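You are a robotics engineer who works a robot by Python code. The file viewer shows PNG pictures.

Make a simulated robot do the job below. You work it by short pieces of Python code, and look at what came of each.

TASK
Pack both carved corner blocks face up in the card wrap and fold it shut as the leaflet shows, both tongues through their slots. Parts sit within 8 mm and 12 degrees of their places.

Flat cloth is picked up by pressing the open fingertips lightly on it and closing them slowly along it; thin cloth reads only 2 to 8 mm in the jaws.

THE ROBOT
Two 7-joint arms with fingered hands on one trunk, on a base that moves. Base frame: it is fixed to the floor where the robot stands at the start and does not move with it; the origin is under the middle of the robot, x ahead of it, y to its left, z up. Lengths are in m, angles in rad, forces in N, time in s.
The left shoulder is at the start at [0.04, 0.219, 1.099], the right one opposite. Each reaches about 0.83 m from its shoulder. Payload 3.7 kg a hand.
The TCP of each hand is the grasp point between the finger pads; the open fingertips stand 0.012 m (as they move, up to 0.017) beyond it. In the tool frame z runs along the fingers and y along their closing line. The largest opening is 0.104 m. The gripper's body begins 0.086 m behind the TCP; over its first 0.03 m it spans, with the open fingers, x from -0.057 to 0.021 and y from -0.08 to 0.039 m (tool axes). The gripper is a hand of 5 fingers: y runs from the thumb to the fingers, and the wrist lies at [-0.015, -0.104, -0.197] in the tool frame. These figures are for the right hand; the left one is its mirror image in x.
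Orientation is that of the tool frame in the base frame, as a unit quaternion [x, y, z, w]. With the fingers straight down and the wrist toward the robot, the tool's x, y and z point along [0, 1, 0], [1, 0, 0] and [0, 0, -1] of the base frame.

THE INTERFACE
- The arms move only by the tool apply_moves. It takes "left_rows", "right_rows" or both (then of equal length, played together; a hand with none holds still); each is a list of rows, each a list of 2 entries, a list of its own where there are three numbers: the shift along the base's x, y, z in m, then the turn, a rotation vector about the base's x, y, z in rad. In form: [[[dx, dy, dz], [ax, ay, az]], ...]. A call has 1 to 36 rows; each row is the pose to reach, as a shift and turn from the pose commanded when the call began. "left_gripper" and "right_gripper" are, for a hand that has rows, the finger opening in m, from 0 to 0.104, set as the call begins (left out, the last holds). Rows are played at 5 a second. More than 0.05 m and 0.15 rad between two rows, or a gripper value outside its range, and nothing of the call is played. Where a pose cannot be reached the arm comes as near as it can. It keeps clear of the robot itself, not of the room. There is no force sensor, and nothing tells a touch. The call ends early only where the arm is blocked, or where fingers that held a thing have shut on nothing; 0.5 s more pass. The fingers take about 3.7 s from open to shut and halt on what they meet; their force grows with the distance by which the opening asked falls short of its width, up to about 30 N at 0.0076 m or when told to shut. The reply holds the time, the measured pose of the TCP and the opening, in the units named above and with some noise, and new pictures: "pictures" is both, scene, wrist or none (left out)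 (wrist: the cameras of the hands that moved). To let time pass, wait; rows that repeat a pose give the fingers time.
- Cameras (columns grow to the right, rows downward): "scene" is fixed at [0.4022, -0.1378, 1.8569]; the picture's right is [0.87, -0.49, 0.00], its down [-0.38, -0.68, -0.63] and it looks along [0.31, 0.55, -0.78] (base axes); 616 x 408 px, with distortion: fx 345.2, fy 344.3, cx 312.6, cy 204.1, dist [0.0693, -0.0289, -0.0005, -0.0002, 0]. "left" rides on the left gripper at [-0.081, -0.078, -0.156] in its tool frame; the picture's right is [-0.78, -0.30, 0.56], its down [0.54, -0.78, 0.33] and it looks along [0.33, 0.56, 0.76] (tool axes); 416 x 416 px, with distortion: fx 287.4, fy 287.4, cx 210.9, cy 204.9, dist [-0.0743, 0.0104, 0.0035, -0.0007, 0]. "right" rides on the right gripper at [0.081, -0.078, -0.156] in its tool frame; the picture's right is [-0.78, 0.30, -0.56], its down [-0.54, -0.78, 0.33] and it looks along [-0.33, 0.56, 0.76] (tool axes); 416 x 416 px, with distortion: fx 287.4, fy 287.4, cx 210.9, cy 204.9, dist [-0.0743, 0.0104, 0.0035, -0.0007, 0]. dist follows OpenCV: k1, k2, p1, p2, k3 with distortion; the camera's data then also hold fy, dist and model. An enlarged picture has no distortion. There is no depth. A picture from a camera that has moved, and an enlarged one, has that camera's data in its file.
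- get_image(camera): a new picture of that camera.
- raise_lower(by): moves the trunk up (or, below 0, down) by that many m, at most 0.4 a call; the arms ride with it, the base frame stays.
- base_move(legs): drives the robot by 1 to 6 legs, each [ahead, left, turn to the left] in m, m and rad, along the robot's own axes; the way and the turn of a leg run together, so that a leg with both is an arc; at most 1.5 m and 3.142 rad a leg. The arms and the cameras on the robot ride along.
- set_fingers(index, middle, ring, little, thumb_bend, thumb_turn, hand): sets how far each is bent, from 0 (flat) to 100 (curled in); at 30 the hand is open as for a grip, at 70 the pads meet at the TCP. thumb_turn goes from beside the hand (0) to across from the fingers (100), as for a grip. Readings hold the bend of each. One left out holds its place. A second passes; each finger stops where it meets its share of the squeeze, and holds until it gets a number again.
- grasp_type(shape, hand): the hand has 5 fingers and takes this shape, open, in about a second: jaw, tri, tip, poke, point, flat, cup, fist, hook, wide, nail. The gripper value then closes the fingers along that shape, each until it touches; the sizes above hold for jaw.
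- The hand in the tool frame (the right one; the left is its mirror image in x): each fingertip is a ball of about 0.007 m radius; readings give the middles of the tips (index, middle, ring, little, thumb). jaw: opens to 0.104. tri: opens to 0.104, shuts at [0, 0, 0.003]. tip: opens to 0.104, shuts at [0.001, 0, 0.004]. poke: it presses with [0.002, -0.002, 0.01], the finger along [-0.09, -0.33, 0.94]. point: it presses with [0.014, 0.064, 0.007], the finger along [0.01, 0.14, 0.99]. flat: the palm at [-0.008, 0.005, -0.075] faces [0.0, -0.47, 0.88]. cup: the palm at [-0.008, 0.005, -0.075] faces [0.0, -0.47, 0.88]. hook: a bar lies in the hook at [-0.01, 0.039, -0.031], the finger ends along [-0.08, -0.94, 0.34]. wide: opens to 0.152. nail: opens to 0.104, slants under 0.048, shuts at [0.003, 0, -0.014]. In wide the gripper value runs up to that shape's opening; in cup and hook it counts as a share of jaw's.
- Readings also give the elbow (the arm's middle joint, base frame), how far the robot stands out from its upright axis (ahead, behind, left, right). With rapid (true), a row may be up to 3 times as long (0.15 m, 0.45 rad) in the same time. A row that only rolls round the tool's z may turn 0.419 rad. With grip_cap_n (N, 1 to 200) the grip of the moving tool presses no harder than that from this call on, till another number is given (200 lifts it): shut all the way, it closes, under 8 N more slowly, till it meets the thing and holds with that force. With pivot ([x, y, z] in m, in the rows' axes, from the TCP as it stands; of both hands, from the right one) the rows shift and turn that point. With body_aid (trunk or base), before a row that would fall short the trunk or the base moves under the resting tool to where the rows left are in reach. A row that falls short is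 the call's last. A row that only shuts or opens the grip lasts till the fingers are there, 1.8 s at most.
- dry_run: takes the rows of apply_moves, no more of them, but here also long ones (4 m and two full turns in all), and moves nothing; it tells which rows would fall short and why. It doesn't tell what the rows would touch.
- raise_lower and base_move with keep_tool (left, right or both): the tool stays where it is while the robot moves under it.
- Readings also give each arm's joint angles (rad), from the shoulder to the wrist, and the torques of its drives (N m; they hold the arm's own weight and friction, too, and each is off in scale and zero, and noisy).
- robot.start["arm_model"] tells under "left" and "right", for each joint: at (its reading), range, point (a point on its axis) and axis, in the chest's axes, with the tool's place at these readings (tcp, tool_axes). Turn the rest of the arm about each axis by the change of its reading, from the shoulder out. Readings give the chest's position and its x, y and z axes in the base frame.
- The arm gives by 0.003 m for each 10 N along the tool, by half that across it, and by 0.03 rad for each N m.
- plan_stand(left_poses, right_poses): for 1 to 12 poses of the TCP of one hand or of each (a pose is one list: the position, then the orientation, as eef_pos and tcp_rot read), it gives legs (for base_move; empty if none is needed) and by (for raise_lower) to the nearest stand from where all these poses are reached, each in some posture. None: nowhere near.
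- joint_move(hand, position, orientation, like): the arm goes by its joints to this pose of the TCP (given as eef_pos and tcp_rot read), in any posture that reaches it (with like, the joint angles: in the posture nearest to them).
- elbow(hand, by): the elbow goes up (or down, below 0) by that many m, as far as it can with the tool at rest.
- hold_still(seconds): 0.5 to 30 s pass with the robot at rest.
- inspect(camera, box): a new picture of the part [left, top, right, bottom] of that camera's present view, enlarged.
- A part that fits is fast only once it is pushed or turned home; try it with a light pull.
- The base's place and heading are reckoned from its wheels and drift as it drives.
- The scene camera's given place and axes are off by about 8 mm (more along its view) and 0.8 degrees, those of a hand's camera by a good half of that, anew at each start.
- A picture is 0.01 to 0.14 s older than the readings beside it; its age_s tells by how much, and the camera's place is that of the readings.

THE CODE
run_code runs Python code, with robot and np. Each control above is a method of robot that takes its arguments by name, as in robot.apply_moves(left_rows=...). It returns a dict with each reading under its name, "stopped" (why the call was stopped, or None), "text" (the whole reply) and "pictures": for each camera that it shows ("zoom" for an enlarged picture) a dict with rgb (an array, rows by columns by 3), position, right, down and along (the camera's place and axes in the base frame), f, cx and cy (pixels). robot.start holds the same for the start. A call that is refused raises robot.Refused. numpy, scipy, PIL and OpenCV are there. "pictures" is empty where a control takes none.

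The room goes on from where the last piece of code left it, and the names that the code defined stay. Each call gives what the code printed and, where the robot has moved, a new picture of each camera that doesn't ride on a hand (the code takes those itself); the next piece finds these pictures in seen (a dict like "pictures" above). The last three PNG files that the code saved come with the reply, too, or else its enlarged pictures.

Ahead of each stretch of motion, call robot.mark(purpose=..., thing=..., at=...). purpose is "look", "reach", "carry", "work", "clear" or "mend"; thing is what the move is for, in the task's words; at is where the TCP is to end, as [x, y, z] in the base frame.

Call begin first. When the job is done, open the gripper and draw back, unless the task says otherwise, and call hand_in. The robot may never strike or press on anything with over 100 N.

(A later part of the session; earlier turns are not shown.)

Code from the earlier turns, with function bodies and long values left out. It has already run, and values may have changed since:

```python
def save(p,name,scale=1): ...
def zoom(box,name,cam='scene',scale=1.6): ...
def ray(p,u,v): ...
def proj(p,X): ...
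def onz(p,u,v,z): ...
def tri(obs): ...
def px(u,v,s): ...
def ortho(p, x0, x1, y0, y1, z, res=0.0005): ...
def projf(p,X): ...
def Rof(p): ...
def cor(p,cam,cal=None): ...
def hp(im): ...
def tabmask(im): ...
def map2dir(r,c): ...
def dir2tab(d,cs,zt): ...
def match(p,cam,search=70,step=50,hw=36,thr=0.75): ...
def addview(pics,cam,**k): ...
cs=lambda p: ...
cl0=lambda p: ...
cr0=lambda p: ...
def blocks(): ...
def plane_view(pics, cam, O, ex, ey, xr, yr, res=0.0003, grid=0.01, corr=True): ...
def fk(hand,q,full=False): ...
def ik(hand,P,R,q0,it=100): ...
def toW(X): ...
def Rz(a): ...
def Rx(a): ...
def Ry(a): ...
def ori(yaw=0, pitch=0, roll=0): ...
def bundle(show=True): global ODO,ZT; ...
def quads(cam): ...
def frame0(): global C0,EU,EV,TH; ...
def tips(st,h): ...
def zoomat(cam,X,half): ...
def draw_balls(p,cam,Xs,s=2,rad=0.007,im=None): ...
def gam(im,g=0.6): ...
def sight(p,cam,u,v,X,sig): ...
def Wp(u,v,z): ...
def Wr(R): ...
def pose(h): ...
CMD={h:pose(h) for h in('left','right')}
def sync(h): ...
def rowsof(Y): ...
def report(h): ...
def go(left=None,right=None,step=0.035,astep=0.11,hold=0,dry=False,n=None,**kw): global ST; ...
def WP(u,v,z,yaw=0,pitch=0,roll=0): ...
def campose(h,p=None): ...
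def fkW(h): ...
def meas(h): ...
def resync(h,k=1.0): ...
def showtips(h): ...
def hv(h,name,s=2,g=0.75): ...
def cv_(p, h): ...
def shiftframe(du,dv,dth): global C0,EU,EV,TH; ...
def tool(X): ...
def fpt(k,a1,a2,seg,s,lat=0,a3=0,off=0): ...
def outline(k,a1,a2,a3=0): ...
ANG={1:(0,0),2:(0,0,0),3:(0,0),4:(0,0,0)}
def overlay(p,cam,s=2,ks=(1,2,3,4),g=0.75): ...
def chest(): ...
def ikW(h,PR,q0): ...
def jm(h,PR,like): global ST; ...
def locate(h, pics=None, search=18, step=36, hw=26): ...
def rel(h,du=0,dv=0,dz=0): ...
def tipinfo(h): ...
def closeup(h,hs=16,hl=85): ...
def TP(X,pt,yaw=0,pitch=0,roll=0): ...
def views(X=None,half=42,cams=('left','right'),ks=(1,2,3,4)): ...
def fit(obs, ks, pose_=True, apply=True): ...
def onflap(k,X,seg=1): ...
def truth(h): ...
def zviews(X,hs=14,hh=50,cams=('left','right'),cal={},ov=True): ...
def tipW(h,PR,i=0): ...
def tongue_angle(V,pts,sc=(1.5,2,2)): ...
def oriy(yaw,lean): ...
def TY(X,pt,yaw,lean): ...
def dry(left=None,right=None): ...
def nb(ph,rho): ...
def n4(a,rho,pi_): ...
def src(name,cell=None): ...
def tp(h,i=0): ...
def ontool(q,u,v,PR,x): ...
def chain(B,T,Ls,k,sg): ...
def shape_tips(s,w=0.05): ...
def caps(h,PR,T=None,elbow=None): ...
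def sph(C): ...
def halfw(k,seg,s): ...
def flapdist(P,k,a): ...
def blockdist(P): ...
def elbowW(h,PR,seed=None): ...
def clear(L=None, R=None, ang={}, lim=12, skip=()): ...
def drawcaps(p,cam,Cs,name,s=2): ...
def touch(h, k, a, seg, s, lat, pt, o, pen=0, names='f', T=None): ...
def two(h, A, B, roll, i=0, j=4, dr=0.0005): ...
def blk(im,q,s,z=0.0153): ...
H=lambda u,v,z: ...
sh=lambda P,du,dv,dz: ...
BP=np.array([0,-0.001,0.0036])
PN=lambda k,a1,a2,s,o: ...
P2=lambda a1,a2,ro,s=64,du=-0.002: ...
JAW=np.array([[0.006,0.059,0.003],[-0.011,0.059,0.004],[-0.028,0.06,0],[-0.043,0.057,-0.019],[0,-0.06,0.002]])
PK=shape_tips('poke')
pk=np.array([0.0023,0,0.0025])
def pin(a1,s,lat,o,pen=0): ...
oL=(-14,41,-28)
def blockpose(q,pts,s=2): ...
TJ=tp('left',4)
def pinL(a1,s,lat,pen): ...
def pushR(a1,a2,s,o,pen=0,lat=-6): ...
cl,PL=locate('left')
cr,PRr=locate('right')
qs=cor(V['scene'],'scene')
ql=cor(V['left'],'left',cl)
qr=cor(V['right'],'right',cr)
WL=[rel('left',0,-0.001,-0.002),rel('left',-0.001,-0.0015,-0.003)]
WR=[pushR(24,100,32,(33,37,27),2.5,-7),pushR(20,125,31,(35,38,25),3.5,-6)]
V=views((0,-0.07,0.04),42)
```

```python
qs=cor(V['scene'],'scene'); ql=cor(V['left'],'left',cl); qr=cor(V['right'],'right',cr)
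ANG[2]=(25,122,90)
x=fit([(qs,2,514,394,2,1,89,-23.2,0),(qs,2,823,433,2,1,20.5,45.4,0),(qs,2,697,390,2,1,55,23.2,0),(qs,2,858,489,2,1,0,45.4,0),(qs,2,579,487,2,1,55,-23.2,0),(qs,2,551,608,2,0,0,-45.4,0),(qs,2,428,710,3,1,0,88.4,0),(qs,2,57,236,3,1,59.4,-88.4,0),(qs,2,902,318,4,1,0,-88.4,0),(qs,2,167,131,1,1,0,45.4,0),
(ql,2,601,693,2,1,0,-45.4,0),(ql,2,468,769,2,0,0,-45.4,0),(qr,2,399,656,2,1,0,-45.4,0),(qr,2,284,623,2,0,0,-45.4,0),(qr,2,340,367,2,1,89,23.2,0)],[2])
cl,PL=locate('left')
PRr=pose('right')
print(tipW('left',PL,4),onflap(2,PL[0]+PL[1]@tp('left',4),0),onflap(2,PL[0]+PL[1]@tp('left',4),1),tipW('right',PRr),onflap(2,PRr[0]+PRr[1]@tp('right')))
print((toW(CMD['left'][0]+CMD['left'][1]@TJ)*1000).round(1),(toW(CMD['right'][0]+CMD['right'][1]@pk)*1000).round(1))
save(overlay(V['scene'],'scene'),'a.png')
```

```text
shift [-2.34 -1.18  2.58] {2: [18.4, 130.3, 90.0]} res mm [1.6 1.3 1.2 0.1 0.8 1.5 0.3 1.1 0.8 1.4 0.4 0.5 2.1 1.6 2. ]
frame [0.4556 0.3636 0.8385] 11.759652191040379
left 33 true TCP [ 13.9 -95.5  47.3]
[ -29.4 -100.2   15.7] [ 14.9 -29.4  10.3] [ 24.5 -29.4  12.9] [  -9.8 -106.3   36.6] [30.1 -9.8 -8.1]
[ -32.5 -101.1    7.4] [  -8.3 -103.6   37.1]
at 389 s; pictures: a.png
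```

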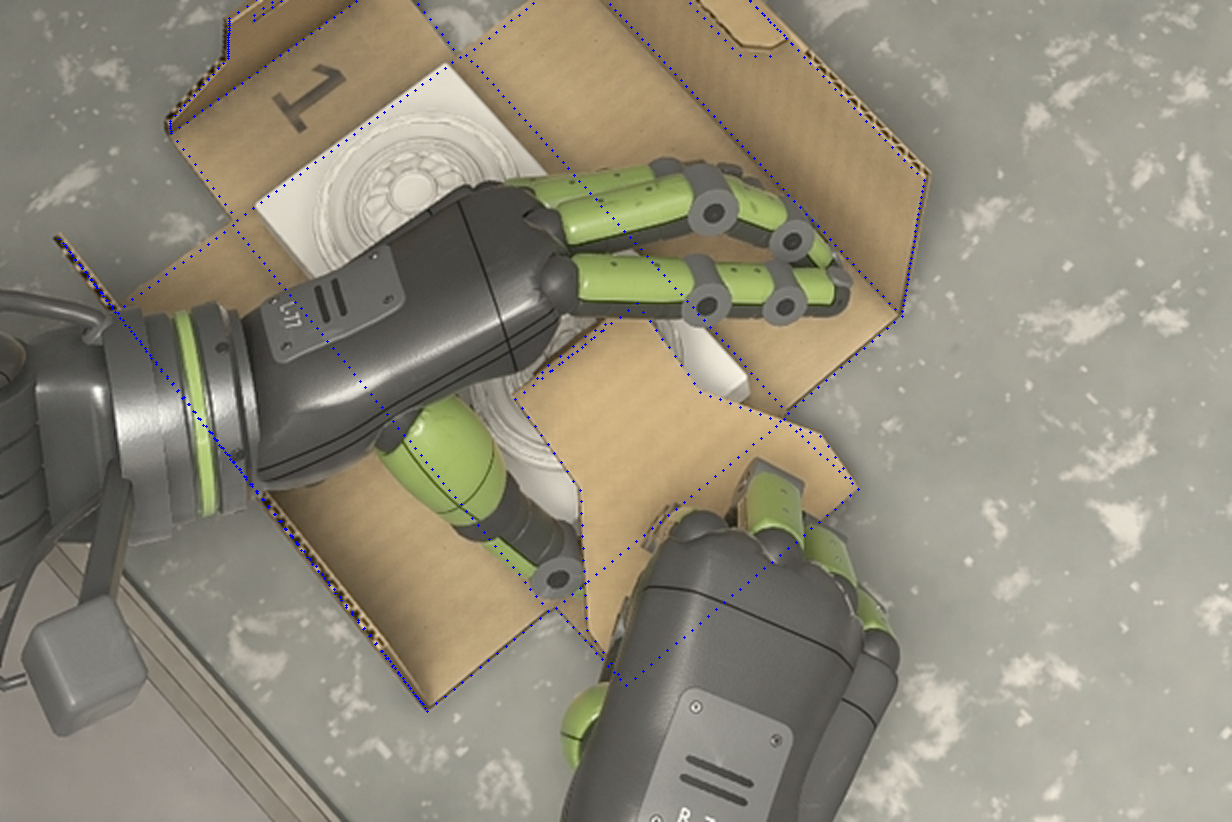

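```python
WL=[rel('left',0.0,0.0005,0.005),rel('left',-0.012,0.002,0.008),rel('left',-0.027,0.005,0.018)]
oR=(33,38,25)
WR=[pushR(14,134,30,oR,2.5,-8),pushR(11,138,29,oR,2.5,-8),pushR(6,143,28,oR,2.5,-8)]
for w in WR: print((toW(w[0]+w[1]@pk)*1000).round(1))
for l,w,a in zip(WL,WR,[(14,134,90),(11,138,90),(6,143,90)]): clear((l,None),(w,PK),{2:a},8)
r=go(left=WL,right=WR,n=8)
V=views((0,-0.07,0.04),42)
tipinfo('left');tipinfo('right')
```

```text
[  -8.  -106.6   32.3]
[  -8.  -107.5   29.3]
[  -8.  -108.9   25.3]
L-block: t1 8,t2 8 | L-F2: t1 3,t2 -2 | R-F2: f02 -2 | hands t2/f02 8
L-F2: t2 -3 | R-F2: f02 -2 | hands t2/f02 16
L-F3: t0 2,t1 8 | R-F2: f02 -2 | hands t2/t1 21
left W [-12.1 -90.1  65.1] err [-0.9  1.7  3. ] aerr 0.6 w 0.0997 q [ 0.52  0.51 -1.01  2.   -0.19 -0.68  1.41] elbow [-0.37  0.25  0.08]
right W [  -7.  -115.3   25.2] err [ 1.3 -2.8 -0.9] aerr 0.4 w 0.0 q [ 1.    0.87 -1.68  2.02 -0.59 -0.72  2.22] elbow [-0.21 -0.54  0.2 ]
left tq [8.09, 0.88, 5.89, 4.71, -0.69, 0.95, 0.03] idx [-0.0056, 0.0577, 0.0028] th [-0.0001, -0.059, 0.0008] w 0.0997
right tq [10.85, 1.04, 6.1, 2.4, -0.61, -0.3, -0.06] idx [0.004, -0.0082, -0.0012] th [0.0059, -0.0033, -0.0405] w 0.0
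at 393 s; pictures: scene, a.png, b.png, c.png
```

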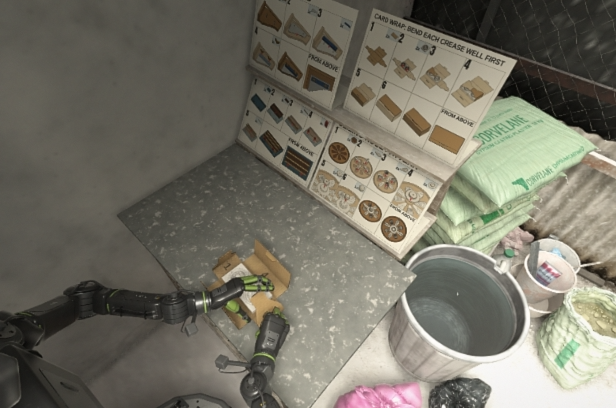

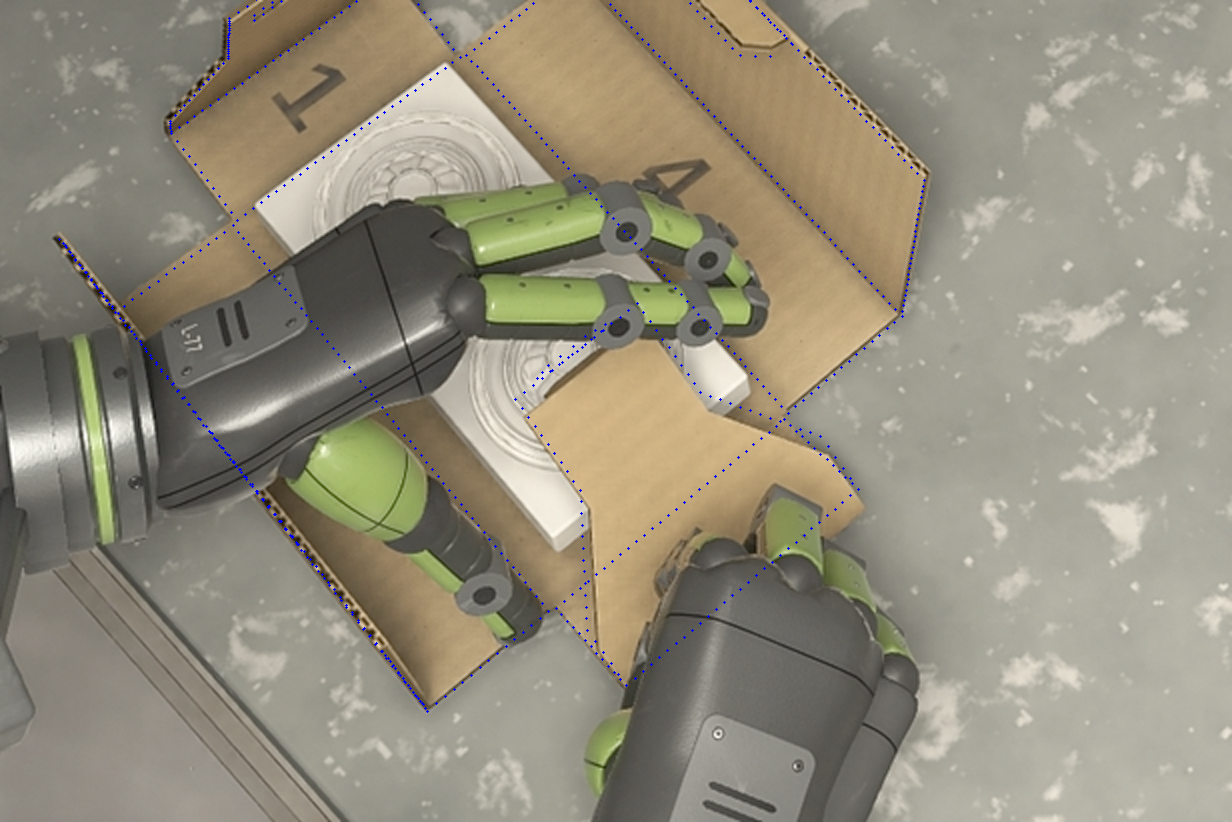

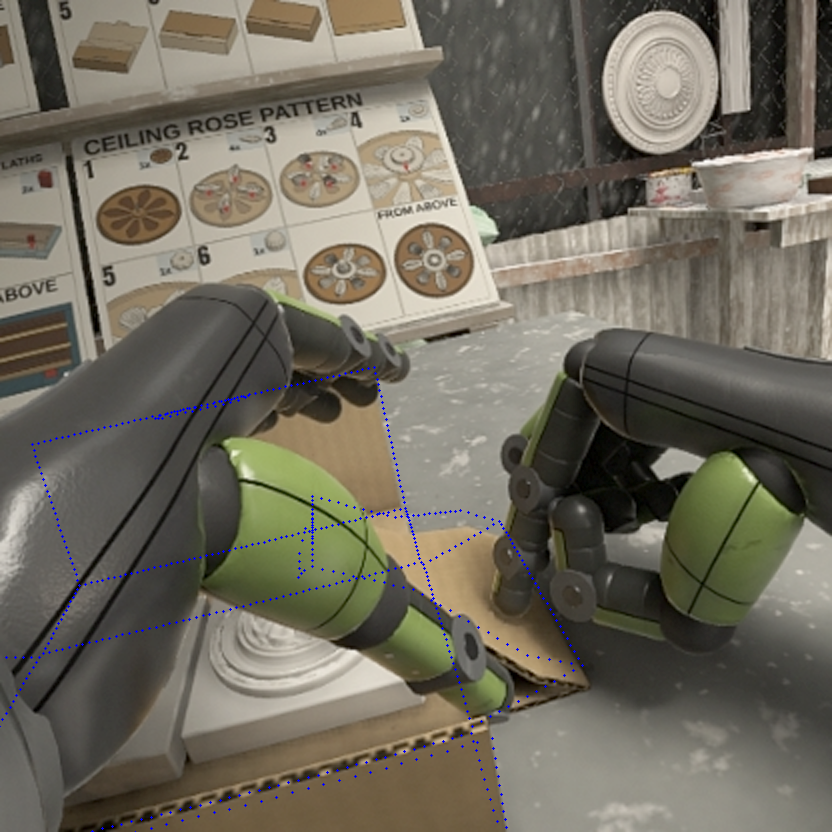

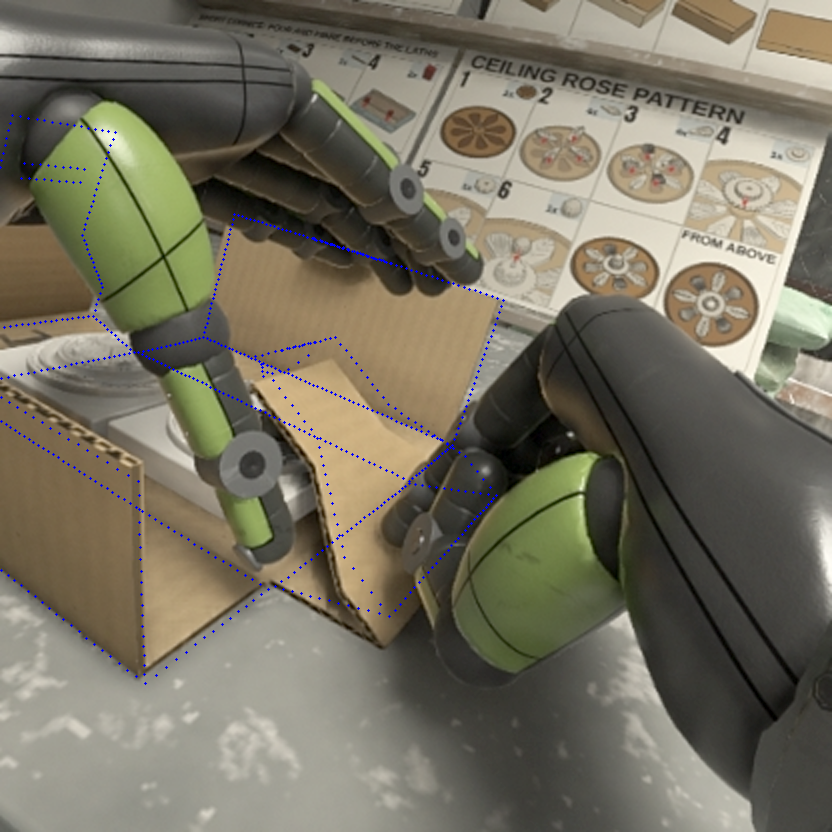

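```python
qs=cor(V['scene'],'scene'); ql=cor(V['left'],'left',cl); qr=cor(V['right'],'right',cr)
ANG[2]=(4,143,90)
x=fit([(qs,2,528,413,2,1,89,-23.2,0),(qs,2,830,455,2,1,20.5,45.4,0),(qs,2,710,412,2,1,55,23.2,0),(qs,2,864,508,2,1,0,45.4,0),(qs,2,588,507,2,1,55,-23.2,0),(qs,2,599,646,2,1,20.5,-45.4,0),
(ql,2,590,685,2,1,0,-45.4,0),(qr,2,385,647,2,1,0,-45.4,0),(qr,2,268,582,2,0,0,-45.4,0),(qr,2,333,358,2,1,89,23.2,0),(qr,2,254,383,2,1,89,-23.2,0)],[2],pose_=False)
PRr=pose('right'); print(tipW('right',PRr),onflap(2,PRr[0]+PRr[1]@tp('right')), fpt(2,*ANG[2][:2],2,15.7,0,90)*1000)
```

```text
shift [-0.  0. -0.] {2: [2.2, 146.6, 90.0]} res mm [2.1 1.1 0.7 0.2 0.5 1.3 1.3 1.7 2.7 1.5 1. ]
[ -15.9 -114.7   23.1] [ 23.5 -15.9  -9.6] [  0.     -45.6086  35.4109]
at 393 s; pictures: none, as the robot has not moved
```

```python
TT=shape_tips('tip',0.045); tL=TT[4]*[-1,1,1]; iL=TT[0]*[-1,1,1]
oS=(-40,42,-8)
WL=[TP([-0.060,-0.090,0.060],TJ,-18,40,-26),TP([-0.060,-0.050,0.105],TJ,-18,40,-22),TP([-0.058,0.060,0.125],TJ,-24,40,-16),TP([-0.050,0.160,0.110],TJ,-33,41,-11),TP([-0.042,0.195,0.070],TJ,*oS)]
for l in WL: clear((l,JAW),(CMD['right'],PK),{},14)
go(left=WL,step=0.022,dry=True)
for o in [oS,(-35,25,-8),(-50,25,-8)]:
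    for X in [(-0.02,0.15,0.014),(-0.02,0.098,0.03)]:
        P=TP(X,tL,*o); el,q,e=elbowW('left',P,None); print(o,X,el.round(2),q.round(2),e,(toW(P[0]+P[1]@iL)*1000).round(0))
print([j['range'] for j in robot.start['arm_model']['left']['joints']] if 'joints' in robot.start['arm_model']['left'] else robot.start['arm_model']['left'].keys())
```

```text
R-F2: f02 -0 | hands t2/t1 36
R-F2: f02 -0 | hands t2/f00 84
R-F2: f02 -0 | hands t2/f00 184
R-F2: f02 -0 | hands f02/f00 258
R-F2: f02 -0 | hands f02/f00 265
17 rows every row is in reach
left fingertips at the last pose, as now bent (base frame): [[0.455, 0.511, 0.99], [0.464, 0.525, 0.987], [0.471, 0.541, 0.988], [0.465, 0.563, 0.998], [0.374, 0.548, 0.914]]
(-40, 42, -8) (-0.02, 0.15, 0.014) [-0.41  0.37  0.21] [ 0.82  1.06 -1.23  1.58 -0.05  0.38  1.31] 3.5154220933228573e-16 [ 18. 126.  54.]
(-40, 42, -8) (-0.02, 0.098, 0.03) [-0.4   0.37  0.21] [ 0.9   1.03 -1.32  1.71  0.03  0.2   1.25] 2.827833147125992e-16 [18. 74. 70.]
(-35, 25, -8) (-0.02, 0.15, 0.014) [-0.36  0.37  0.31] [ 1.54  1.   -2.06  1.65  0.11  0.16  1.47] 3.86008402312475e-16 [ 27. 122.  39.]
(-35, 25, -8) (-0.02, 0.098, 0.03) [-0.34  0.36  0.32] [ 1.59  0.94 -2.08  1.76  0.84  0.01  0.8 ] 3.2553354993623794e-16 [27. 70. 55.]
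(-50, 25, -8) (-0.02, 0.15, 0.014) [-0.35  0.37  0.28] [ 1.35  0.97 -1.77  1.46 -0.37  0.54  1.76] 3.0433695172502974e-16 [ 18. 111.  39.]
(-50, 25, -8) (-0.02, 0.098, 0.03) [-0.33  0.36  0.3 ] [ 1.51  0.91 -1.96  1.58 -0.26  0.37  1.76] 3.0823802444352757e-16 [18. 59. 55.]
dict_keys(['at', 'range', 'point', 'axis', 'slides', 'tcp', 'tool_axes'])
at 393 s; pictures: scene
```

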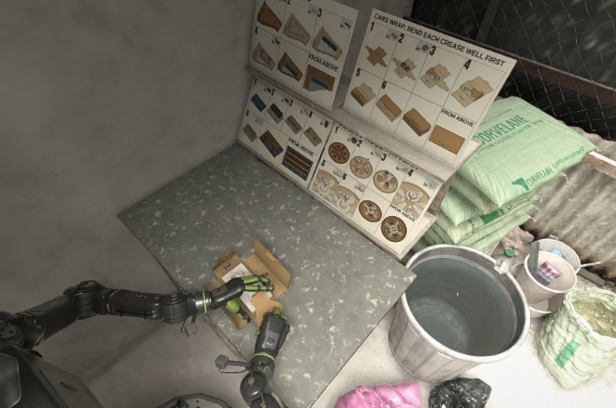

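```python
oS=(-47,42,-6)
WL[-1]=TP([-0.042,0.195,0.070],TJ,*oS); WL[-2]=TP([-0.050,0.160,0.110],TJ,-36,41,-11)
robot.mark(purpose='reach',thing='flap 1 of the card wrap',at=TP((-0.02,0.15,0.014),tL,*oS)[0].tolist())
r=go(left=WL,step=0.022)
if not r['stopped']:
    ST=robot.grasp_type(shape='tip',hand='left'); print(ST['stopped'])
    robot.mark(purpose='work',thing='flap 2 top crease of the card wrap',at=CMD['right'][0].tolist())
    ST=robot.hold_still(seconds=15)
V=views((0,0,0.04),50)
tipinfo('left');tipinfo('right')
```

```text
left W [-10.6 168.8 115.5] err [-1.7  2.5  3.5] aerr 0.7 w 0.0997 q [ 1.78  1.1  -2.29  1.61  0.55  0.61  1.02] elbow [-0.38  0.39  0.34]
None
left tq [9.3, -1.77, 7.61, -0.66, 0.67, 0.83, 0.07] idx [0.0002, 0.0571, 0.0029] th [0.0001, -0.0591, 0.002] w 0.1024
right tq [9.83, 1.44, 5.99, 2.8, -0.72, -0.08, 0.02] idx [0.0017, 0.0013, 0.0023] th [0.0059, -0.0033, -0.0405] w 0.0
at 414 s; pictures: scene, a.png, b.png, c.png
```

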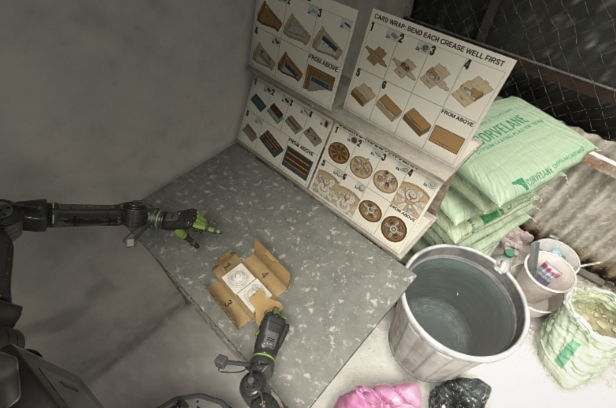

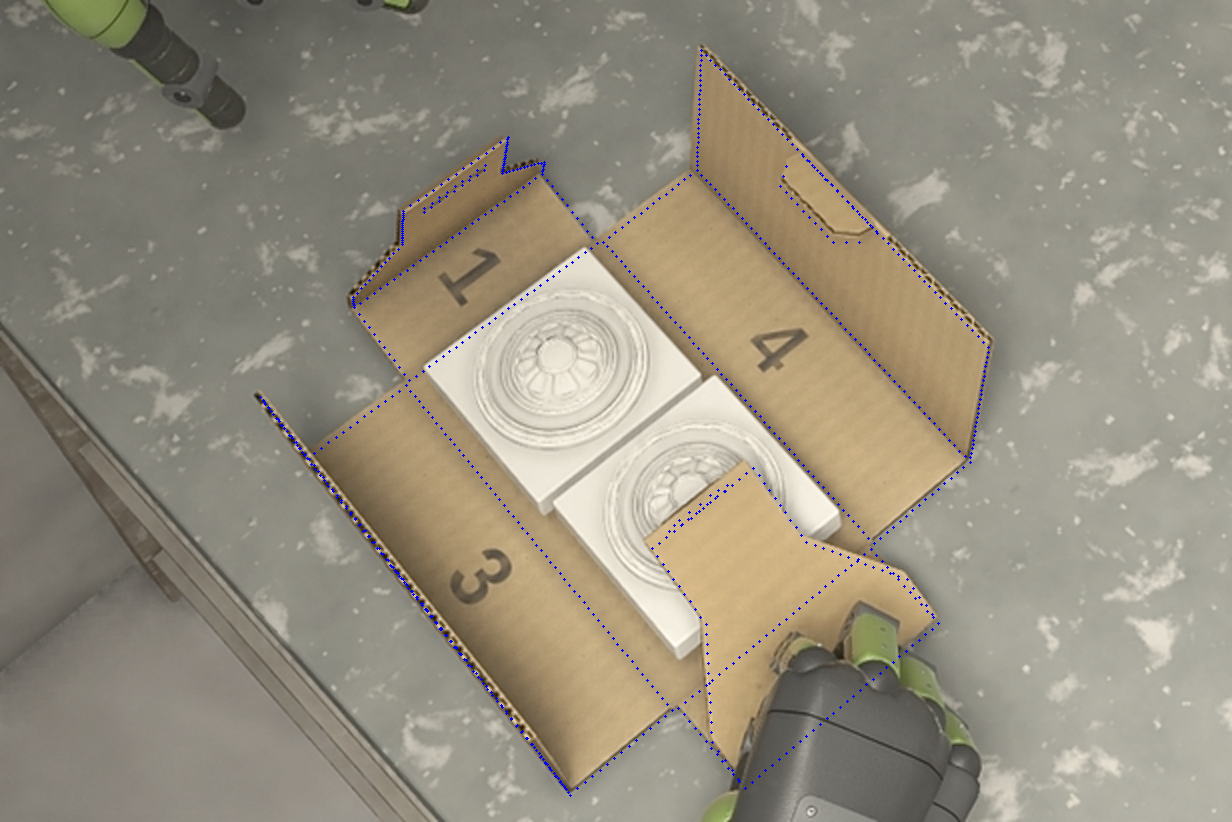

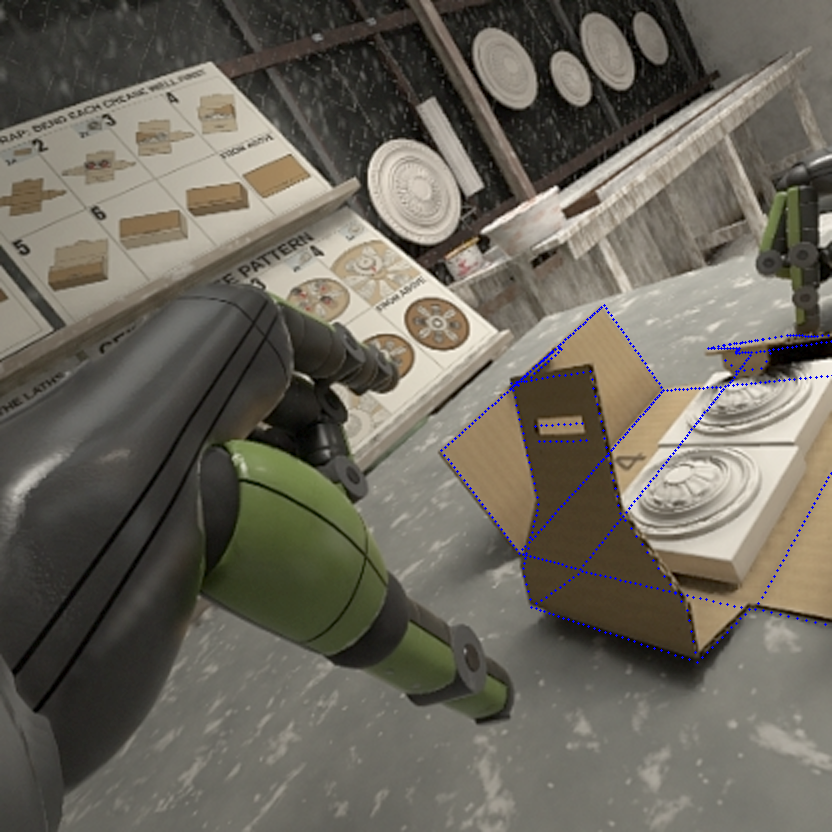

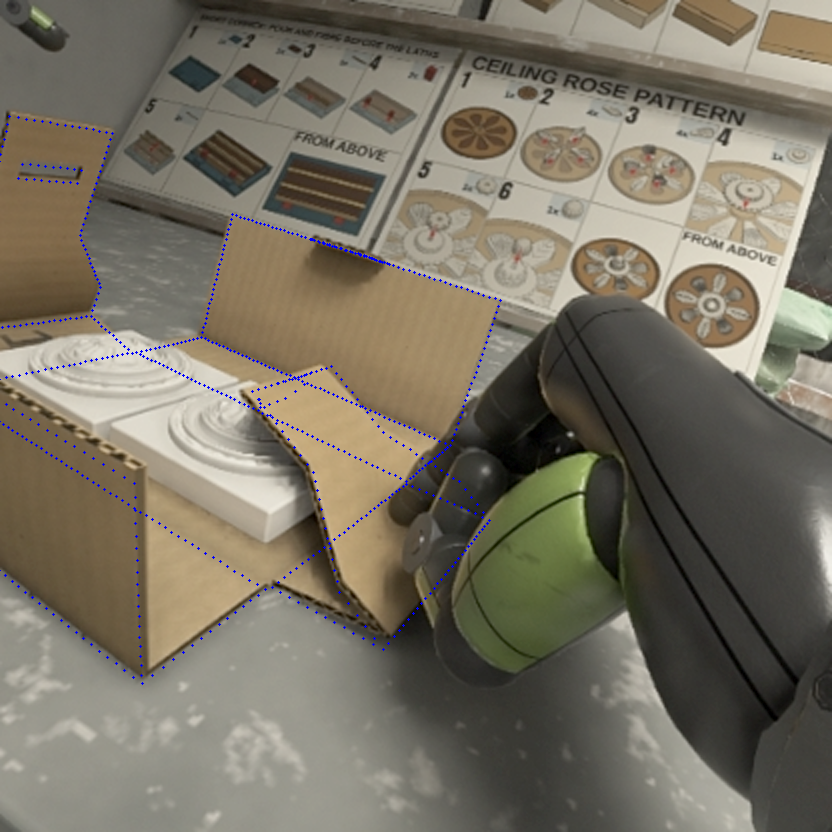

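```python
WR=[TP([-0.007,-0.112,0.037],pk,32,38,25),TP([-0.006,-0.126,0.054],pk,29,36,25),TP([-0.004,-0.138,0.085],pk,20,26,22),WP(0.002,-0.120,0.135,8,10,17)]
for w,a in zip(WR,[(20,115,90),(25,88,90),(25,88,90),(25,88,90)]): clear(None,(w,PK),{2:a},10)
robot.mark(purpose='mend',thing='right corner block (pushed out of place)',at=Wp(0.003,-0.037,0.0123).tolist())
r=go(right=WR,step=0.012)
if not r['stopped']:
    ST=robot.grasp_type(shape='tip',hand='right'); print(ST['stopped'])
V=views((0,0,0.04),50)
```

```text
R-F2: f02 -4
R-F2: f02 6


right W [   2.6 -121.9  135.5] err [ 0.9 -1.7  0.5] aerr 0.6 w 0.0 q [ 1.6   0.74 -1.68  2.14  0.7  -1.19  1.75] elbow [-0.15 -0.5   0.33]
None
at 419 s; pictures: scene, a.png, b.png, c.png
```

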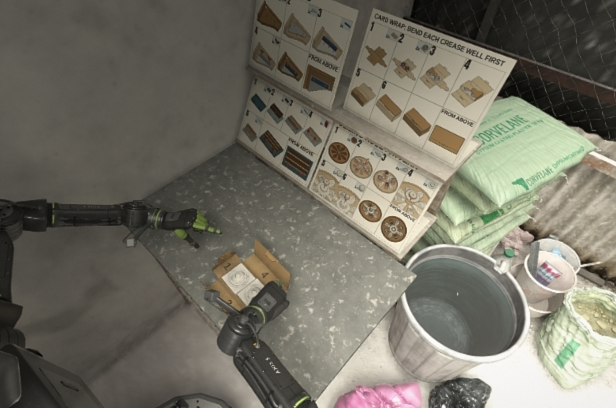

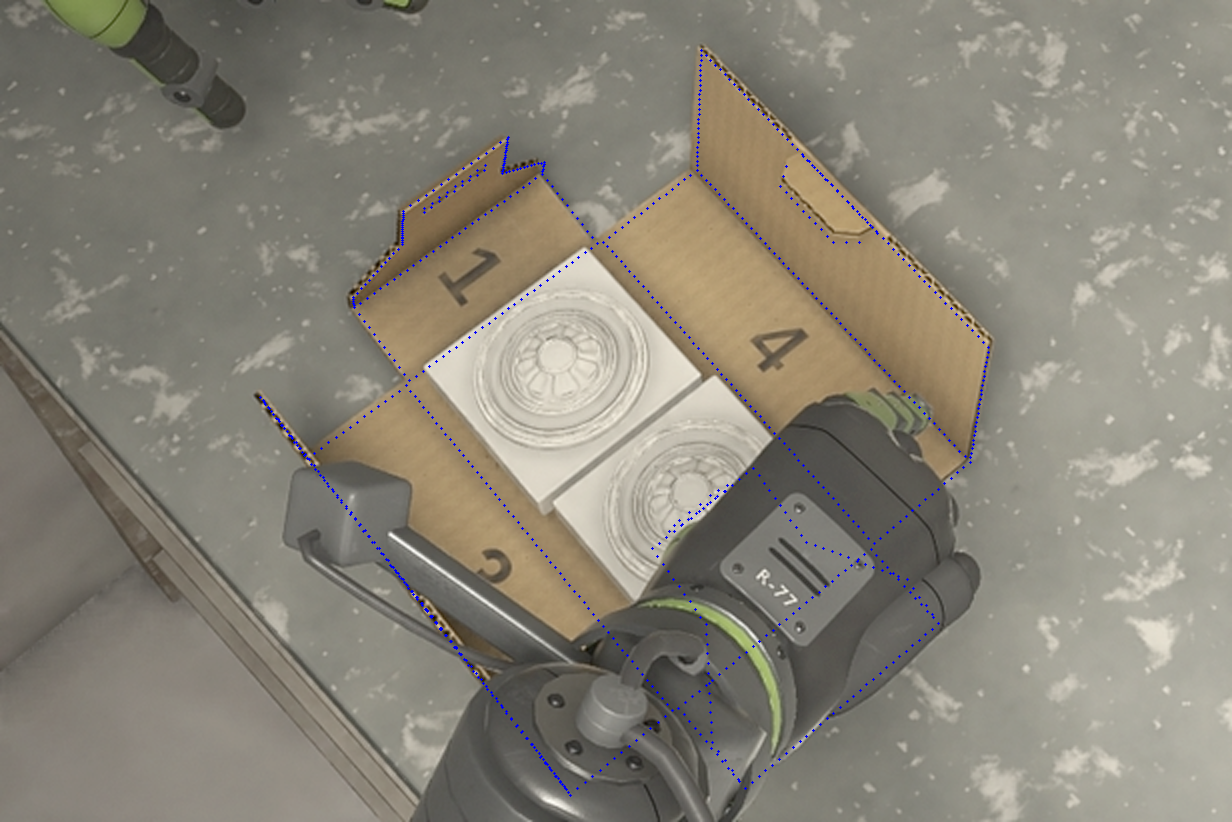

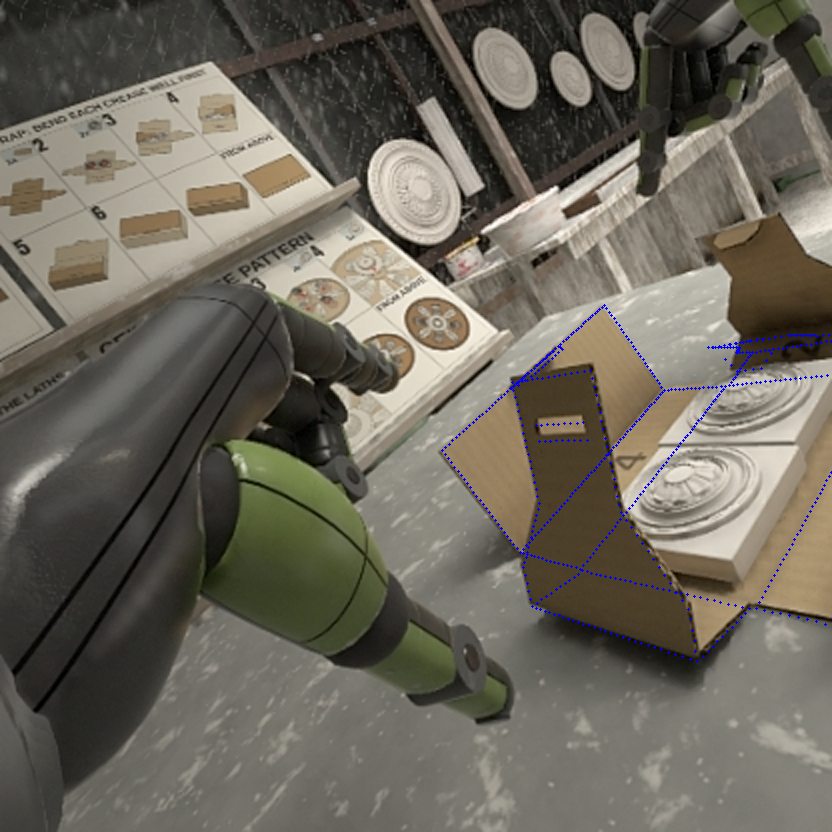

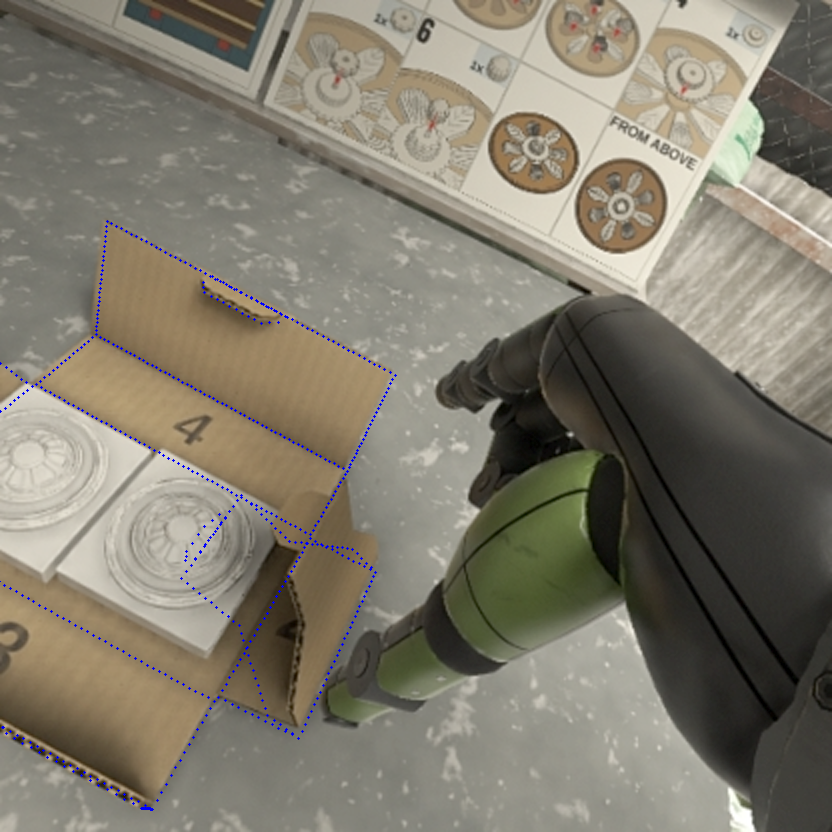

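```python
cl,PL=locate('left'); cr,PRr=locate('right')
qs=cor(V['scene'],'scene'); ql=cor(V['left'],'left',cl); qr=cor(V['right'],'right',cr)
ANG[2]=(20,90,90)
x=fit([(ql,2,700,238,2,1,89,23.2,0),(ql,2,780,213,2,1,89,-23.2,0),(ql,2,728,318,2,1,20.5,45.4,0),(ql,2,806,254,2,1,55,-23.2,0),(qr,2,296,728,2,1,0,-45.4,0),(qr,2,377,562,2,1,0,45.4,0),(qr,2,375,538,2,1,20.5,45.4,0),(qr,2,288,578,2,1,89,-23.2,0),(qr,2,349,531,2,1,55,23.2,0)],[2],pose_=False)
blockpose(qs,[(422,366),(587,248),(701,376),(538,503)])
blockpose(qs,[(552,499),(716,376)])
blockpose(qr,[(57,572),(160,453),(205,649),(46,571),(151,450)])
save(blk(overlay(V['scene'],'scene'),qs,2),'a.png')
T94=shape_tips('tip',0.094)
for P in [TP([0.004,-0.036,0.0123],BP,0,0,12),TP([0.0,-0.042,0.0123],BP,0,0,12),TP([0.0,-0.030,0.0123],BP,0,0,5),TP([0.0,-0.030,0.06],BP,0,0,5),TP([0.0,-0.035,0.0123],BP,0,0,0)]: clear(None,(P,T94),{},12)
```

```text
left 243 true TCP [-11.  168.9 114.3]
right 409 true TCP [   1.5 -121.4  134. ]
shift [-0.  0. -0.] {2: [23.0, 88.7, 90.0]} res mm [2.3 0.5 1.5 1.5 0.9 2.  1.1 0.6 1.1]
[[-40.0, 83.3], [38.2, 82.4], [38.2, 5.7], [-39.3, 5.1]]
[[-34.4, 2.8], [42.5, 1.7]]
[[-35.7, 0.4], [40.0, 1.7], [-34.0, -74.2], [-37.6, 4.5], [39.1, 6.5]]
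R-table: f02 6,t2 5 | R-block: f11 7,f12 8,t2 3 | R-F2: palm -12,f20 9,f30 -5,f32 11 | R-F3: t2 2 | R-F4: f02 3
R-table: f02 6,t2 5 | R-block: f02 9,f11 7,f12 9,t2 7 | R-F2: palm -14,f20 3,f30 -9,f31 10,f32 5,t0 10 | R-F3: t2 2 | R-F4: f02 3
R-table: f02 5,t2 4 | R-block: f02 9,f11 8,f12 10,t2 7 | R-F2: f20 12,palm -10,f30 0 | R-F3: t2 2 | R-F4: f02 3
R-F2: f21 10,f30 3,f31 3,f32 7
R-table: f02 5,t2 4 | R-block: f02 9,f11 9,f12 11,t2 7 | R-F2: palm -6,f30 1,f32 10 | R-F3: t2 2 | R-F4: f02 3
at 419 s; pictures: a.png
```

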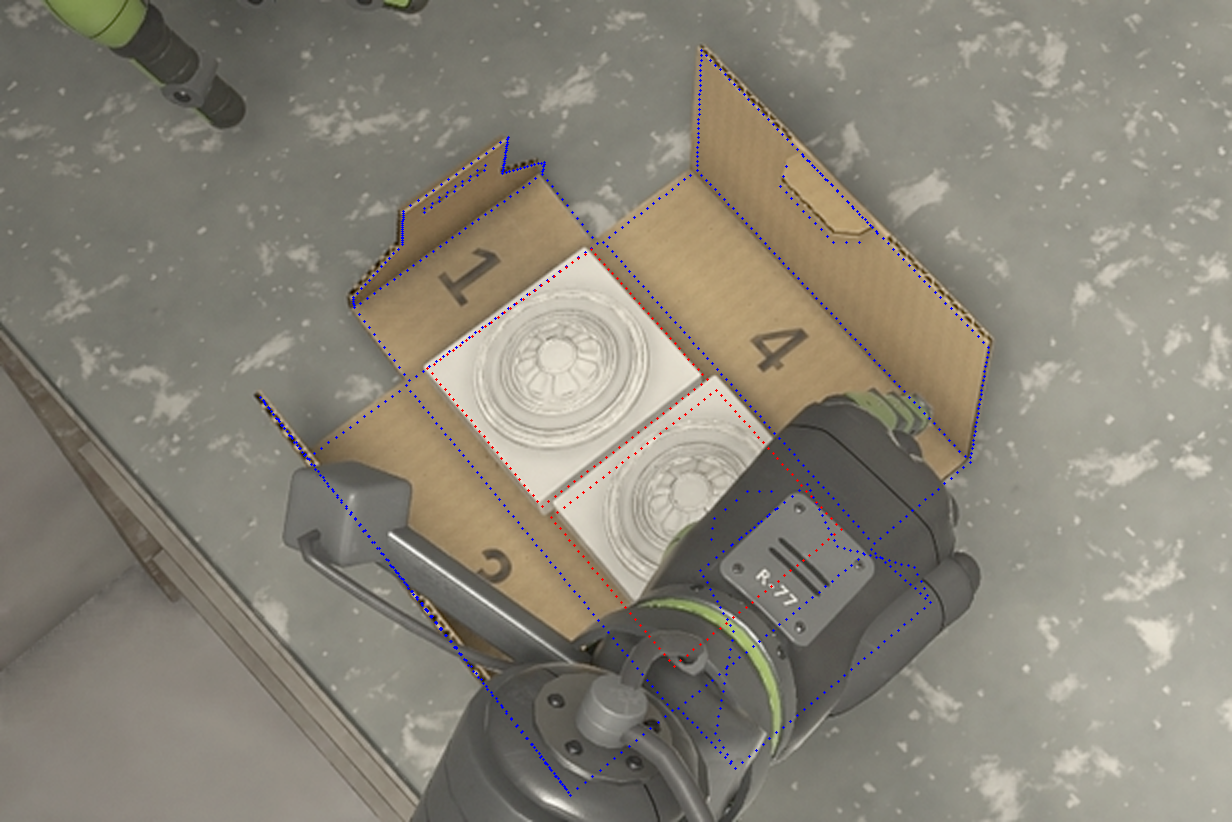

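```python
for ro,v in [(-8,-0.024),(-12,-0.026),(-15,-0.030)]:
    print(ro,v)
    for P in [TP([0.003,v,0.0123],BP,0,0,ro),TP([0.0,v-0.005,0.0123],BP,0,0,ro),TP([0.003,v+0.01,0.06],BP,0,0,ro)]: clear((CMD['left'],shape_tips('tip',0.104)),(P,T94),{},9,skip=('f02','t2'))
oB=(0,0,-11)
WR=[TP([0.003,-0.050,0.128],BP,4,5,4),TP([0.003,-0.012,0.085],BP,0,0,-8),TP([0.0035,-0.018,0.04],BP,*oB),TP([0.0035,-0.023,0.0135],BP,*oB)]
for P in WR: clear((CMD['left'],shape_tips('tip',0.104)),(P,T94),{},12)
go(right=WR,step=0.016,dry=True)
```

```text
-8 -0.024
hands f00/cam 78
R-F2: f30 9,palm 8 | hands f00/cam 83
hands palm/cam 72
-12 -0.026
hands f00/cam 73
hands f00/cam 79
hands palm/cam 63
-15 -0.03
hands f00/cam 72
hands f00/cam 77
hands palm/cam 59
hands f02/f01 167
hands palm/cam 78
hands palm/cam 66
R-table: f02 6,t2 5 | R-block: t2 4 | R-F3: t2 3 | R-F4: f02 3 | hands f00/cam 72
14 rows every row is in reach
right fingertips at the last pose, as now bent (base frame): [[0.517, 0.351, 0.851], [0.46, 0.34, 0.903], [0.46, 0.325, 0.914], [0.461, 0.315, 0.923], [0.407, 0.328, 0.853]]
at 419 s; pictures: scene
```

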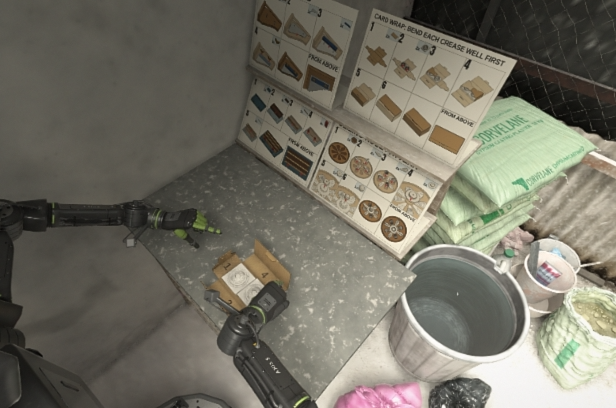

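```python
r=go(right=WR,step=0.014,right_gripper=0.094)
cr,PRr=locate('right'); print(tipW('right',PRr,0),tipW('right',PRr,4))
V=views((0,0,0.02),42)
```

```text
right W [  3.4 -24.6  16.2] err [-0.6 -2.4 -0.8] aerr 0.2 w 0.0941 q [ 1.53  0.04 -1.87  1.47  0.91 -1.5   1.66] elbow [-0.11 -0.29  0.3 ]
right 109 true TCP [  3.  -23.9  15.8]
[ 57.1 -24.5  11.9] [-52.2 -22.5  12.4]
at 423 s; pictures: scene, a.png, b.png, c.png
```

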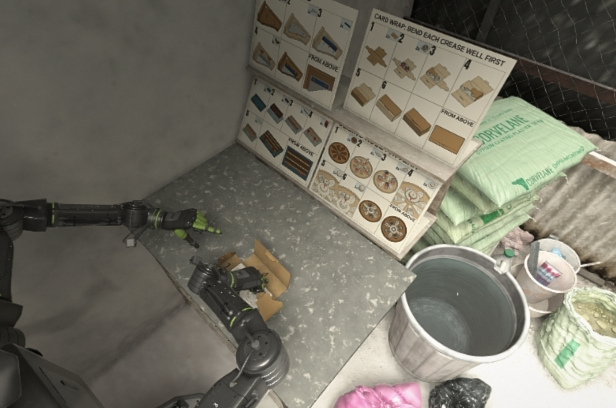

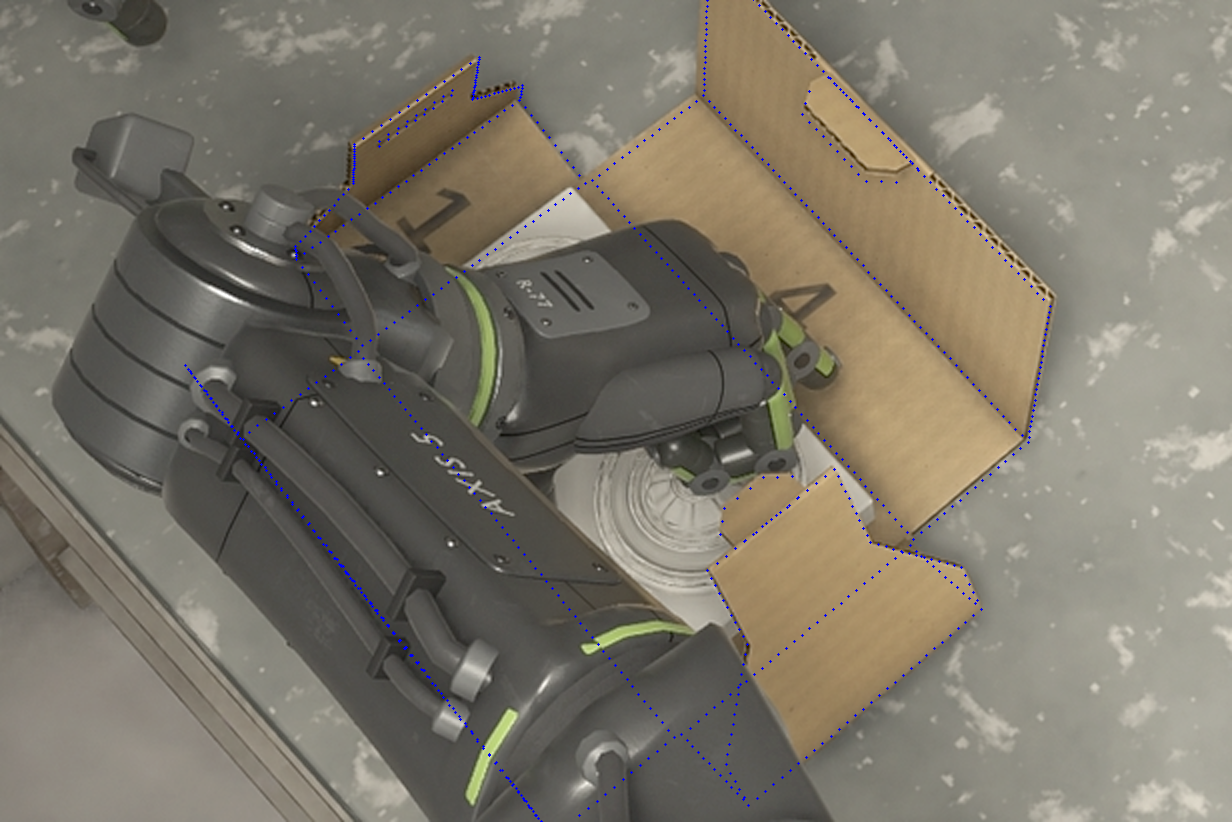

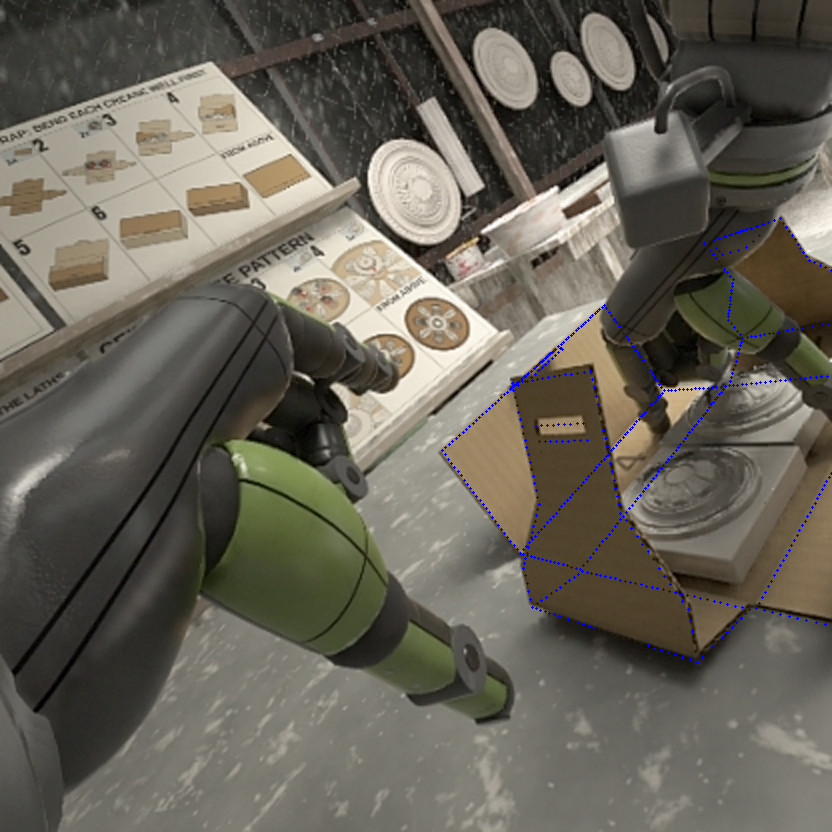

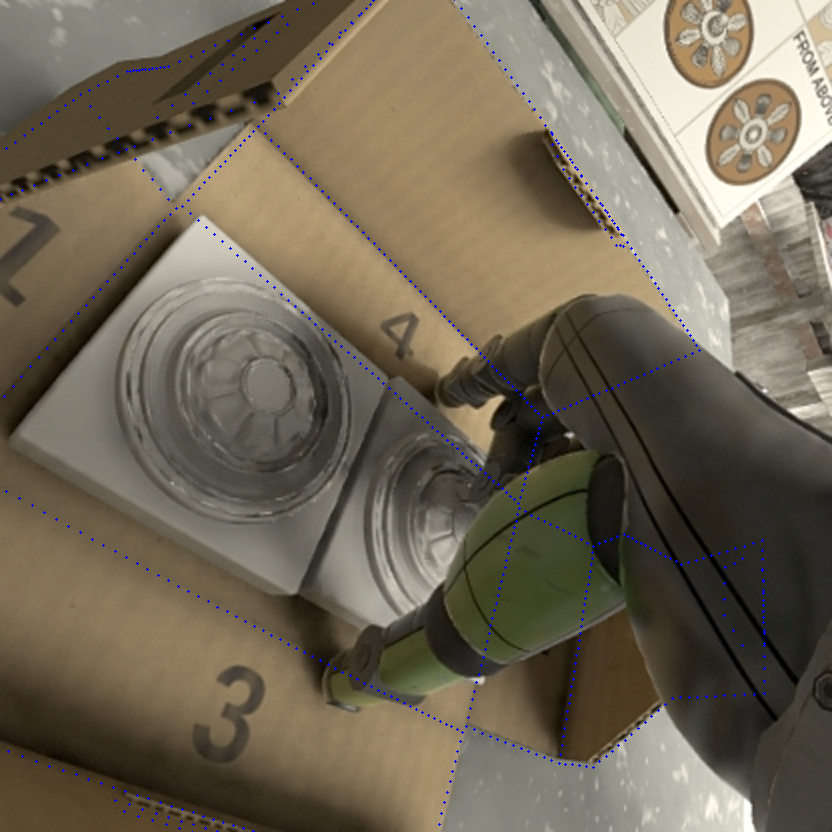

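```python
r=go(right=[CMD['right']],n=1,right_gripper=0.068,grip_cap_n=4)
tipinfo('right'); p0=toW(pose('right')[0]+pose('right')[1]@(tp('right',0)+tp('right',4))/2)*1000; print(p0.round(1))
if ST['right_width']<0.080:
    r=go(right=[rel('right',-p0[0]/1000*0.9,-0.0055,0.0003)],n=4)
    p1=toW(pose('right')[0]+pose('right')[1]@(tp('right',0)+tp('right',4))/2)*1000; print(p1.round(1))
V=views((0,0,0.02),42)
save(blk(overlay(V['scene'],'scene'),cor(V['scene'],'scene'),2),'a.png');save(blk(overlay(V['right'],'right',ks=()),cor(V['right'],'right',cr),2),'c.png')
```

```text
right W [  3.5 -24.7  15.8] err [-0.5 -2.5 -1.2] aerr 0.2 w 0.0756 q [ 1.53  0.04 -1.87  1.47  0.91 -1.5   1.66] elbow [-0.11 -0.29  0.3 ]
right tq [16.28, -1.02, 6.81, -0.7, -0.95, -0.29, 0.03] idx [-0.0004, 0.0434, 0.004] th [0.0006, -0.045, 0.0026] w 0.0756
[  2.7 -25.2  12.6]
right W [  1.4 -29.   16.6] err [-0.4 -1.3 -0.7] aerr 0.2 w 0.0753 q [ 1.53  0.05 -1.87  1.5   0.91 -1.5   1.67] elbow [-0.11 -0.29  0.3 ]
[  0.6 -29.5  13.4]
at 425 s; pictures: scene, b.png, a.png, c.png
```

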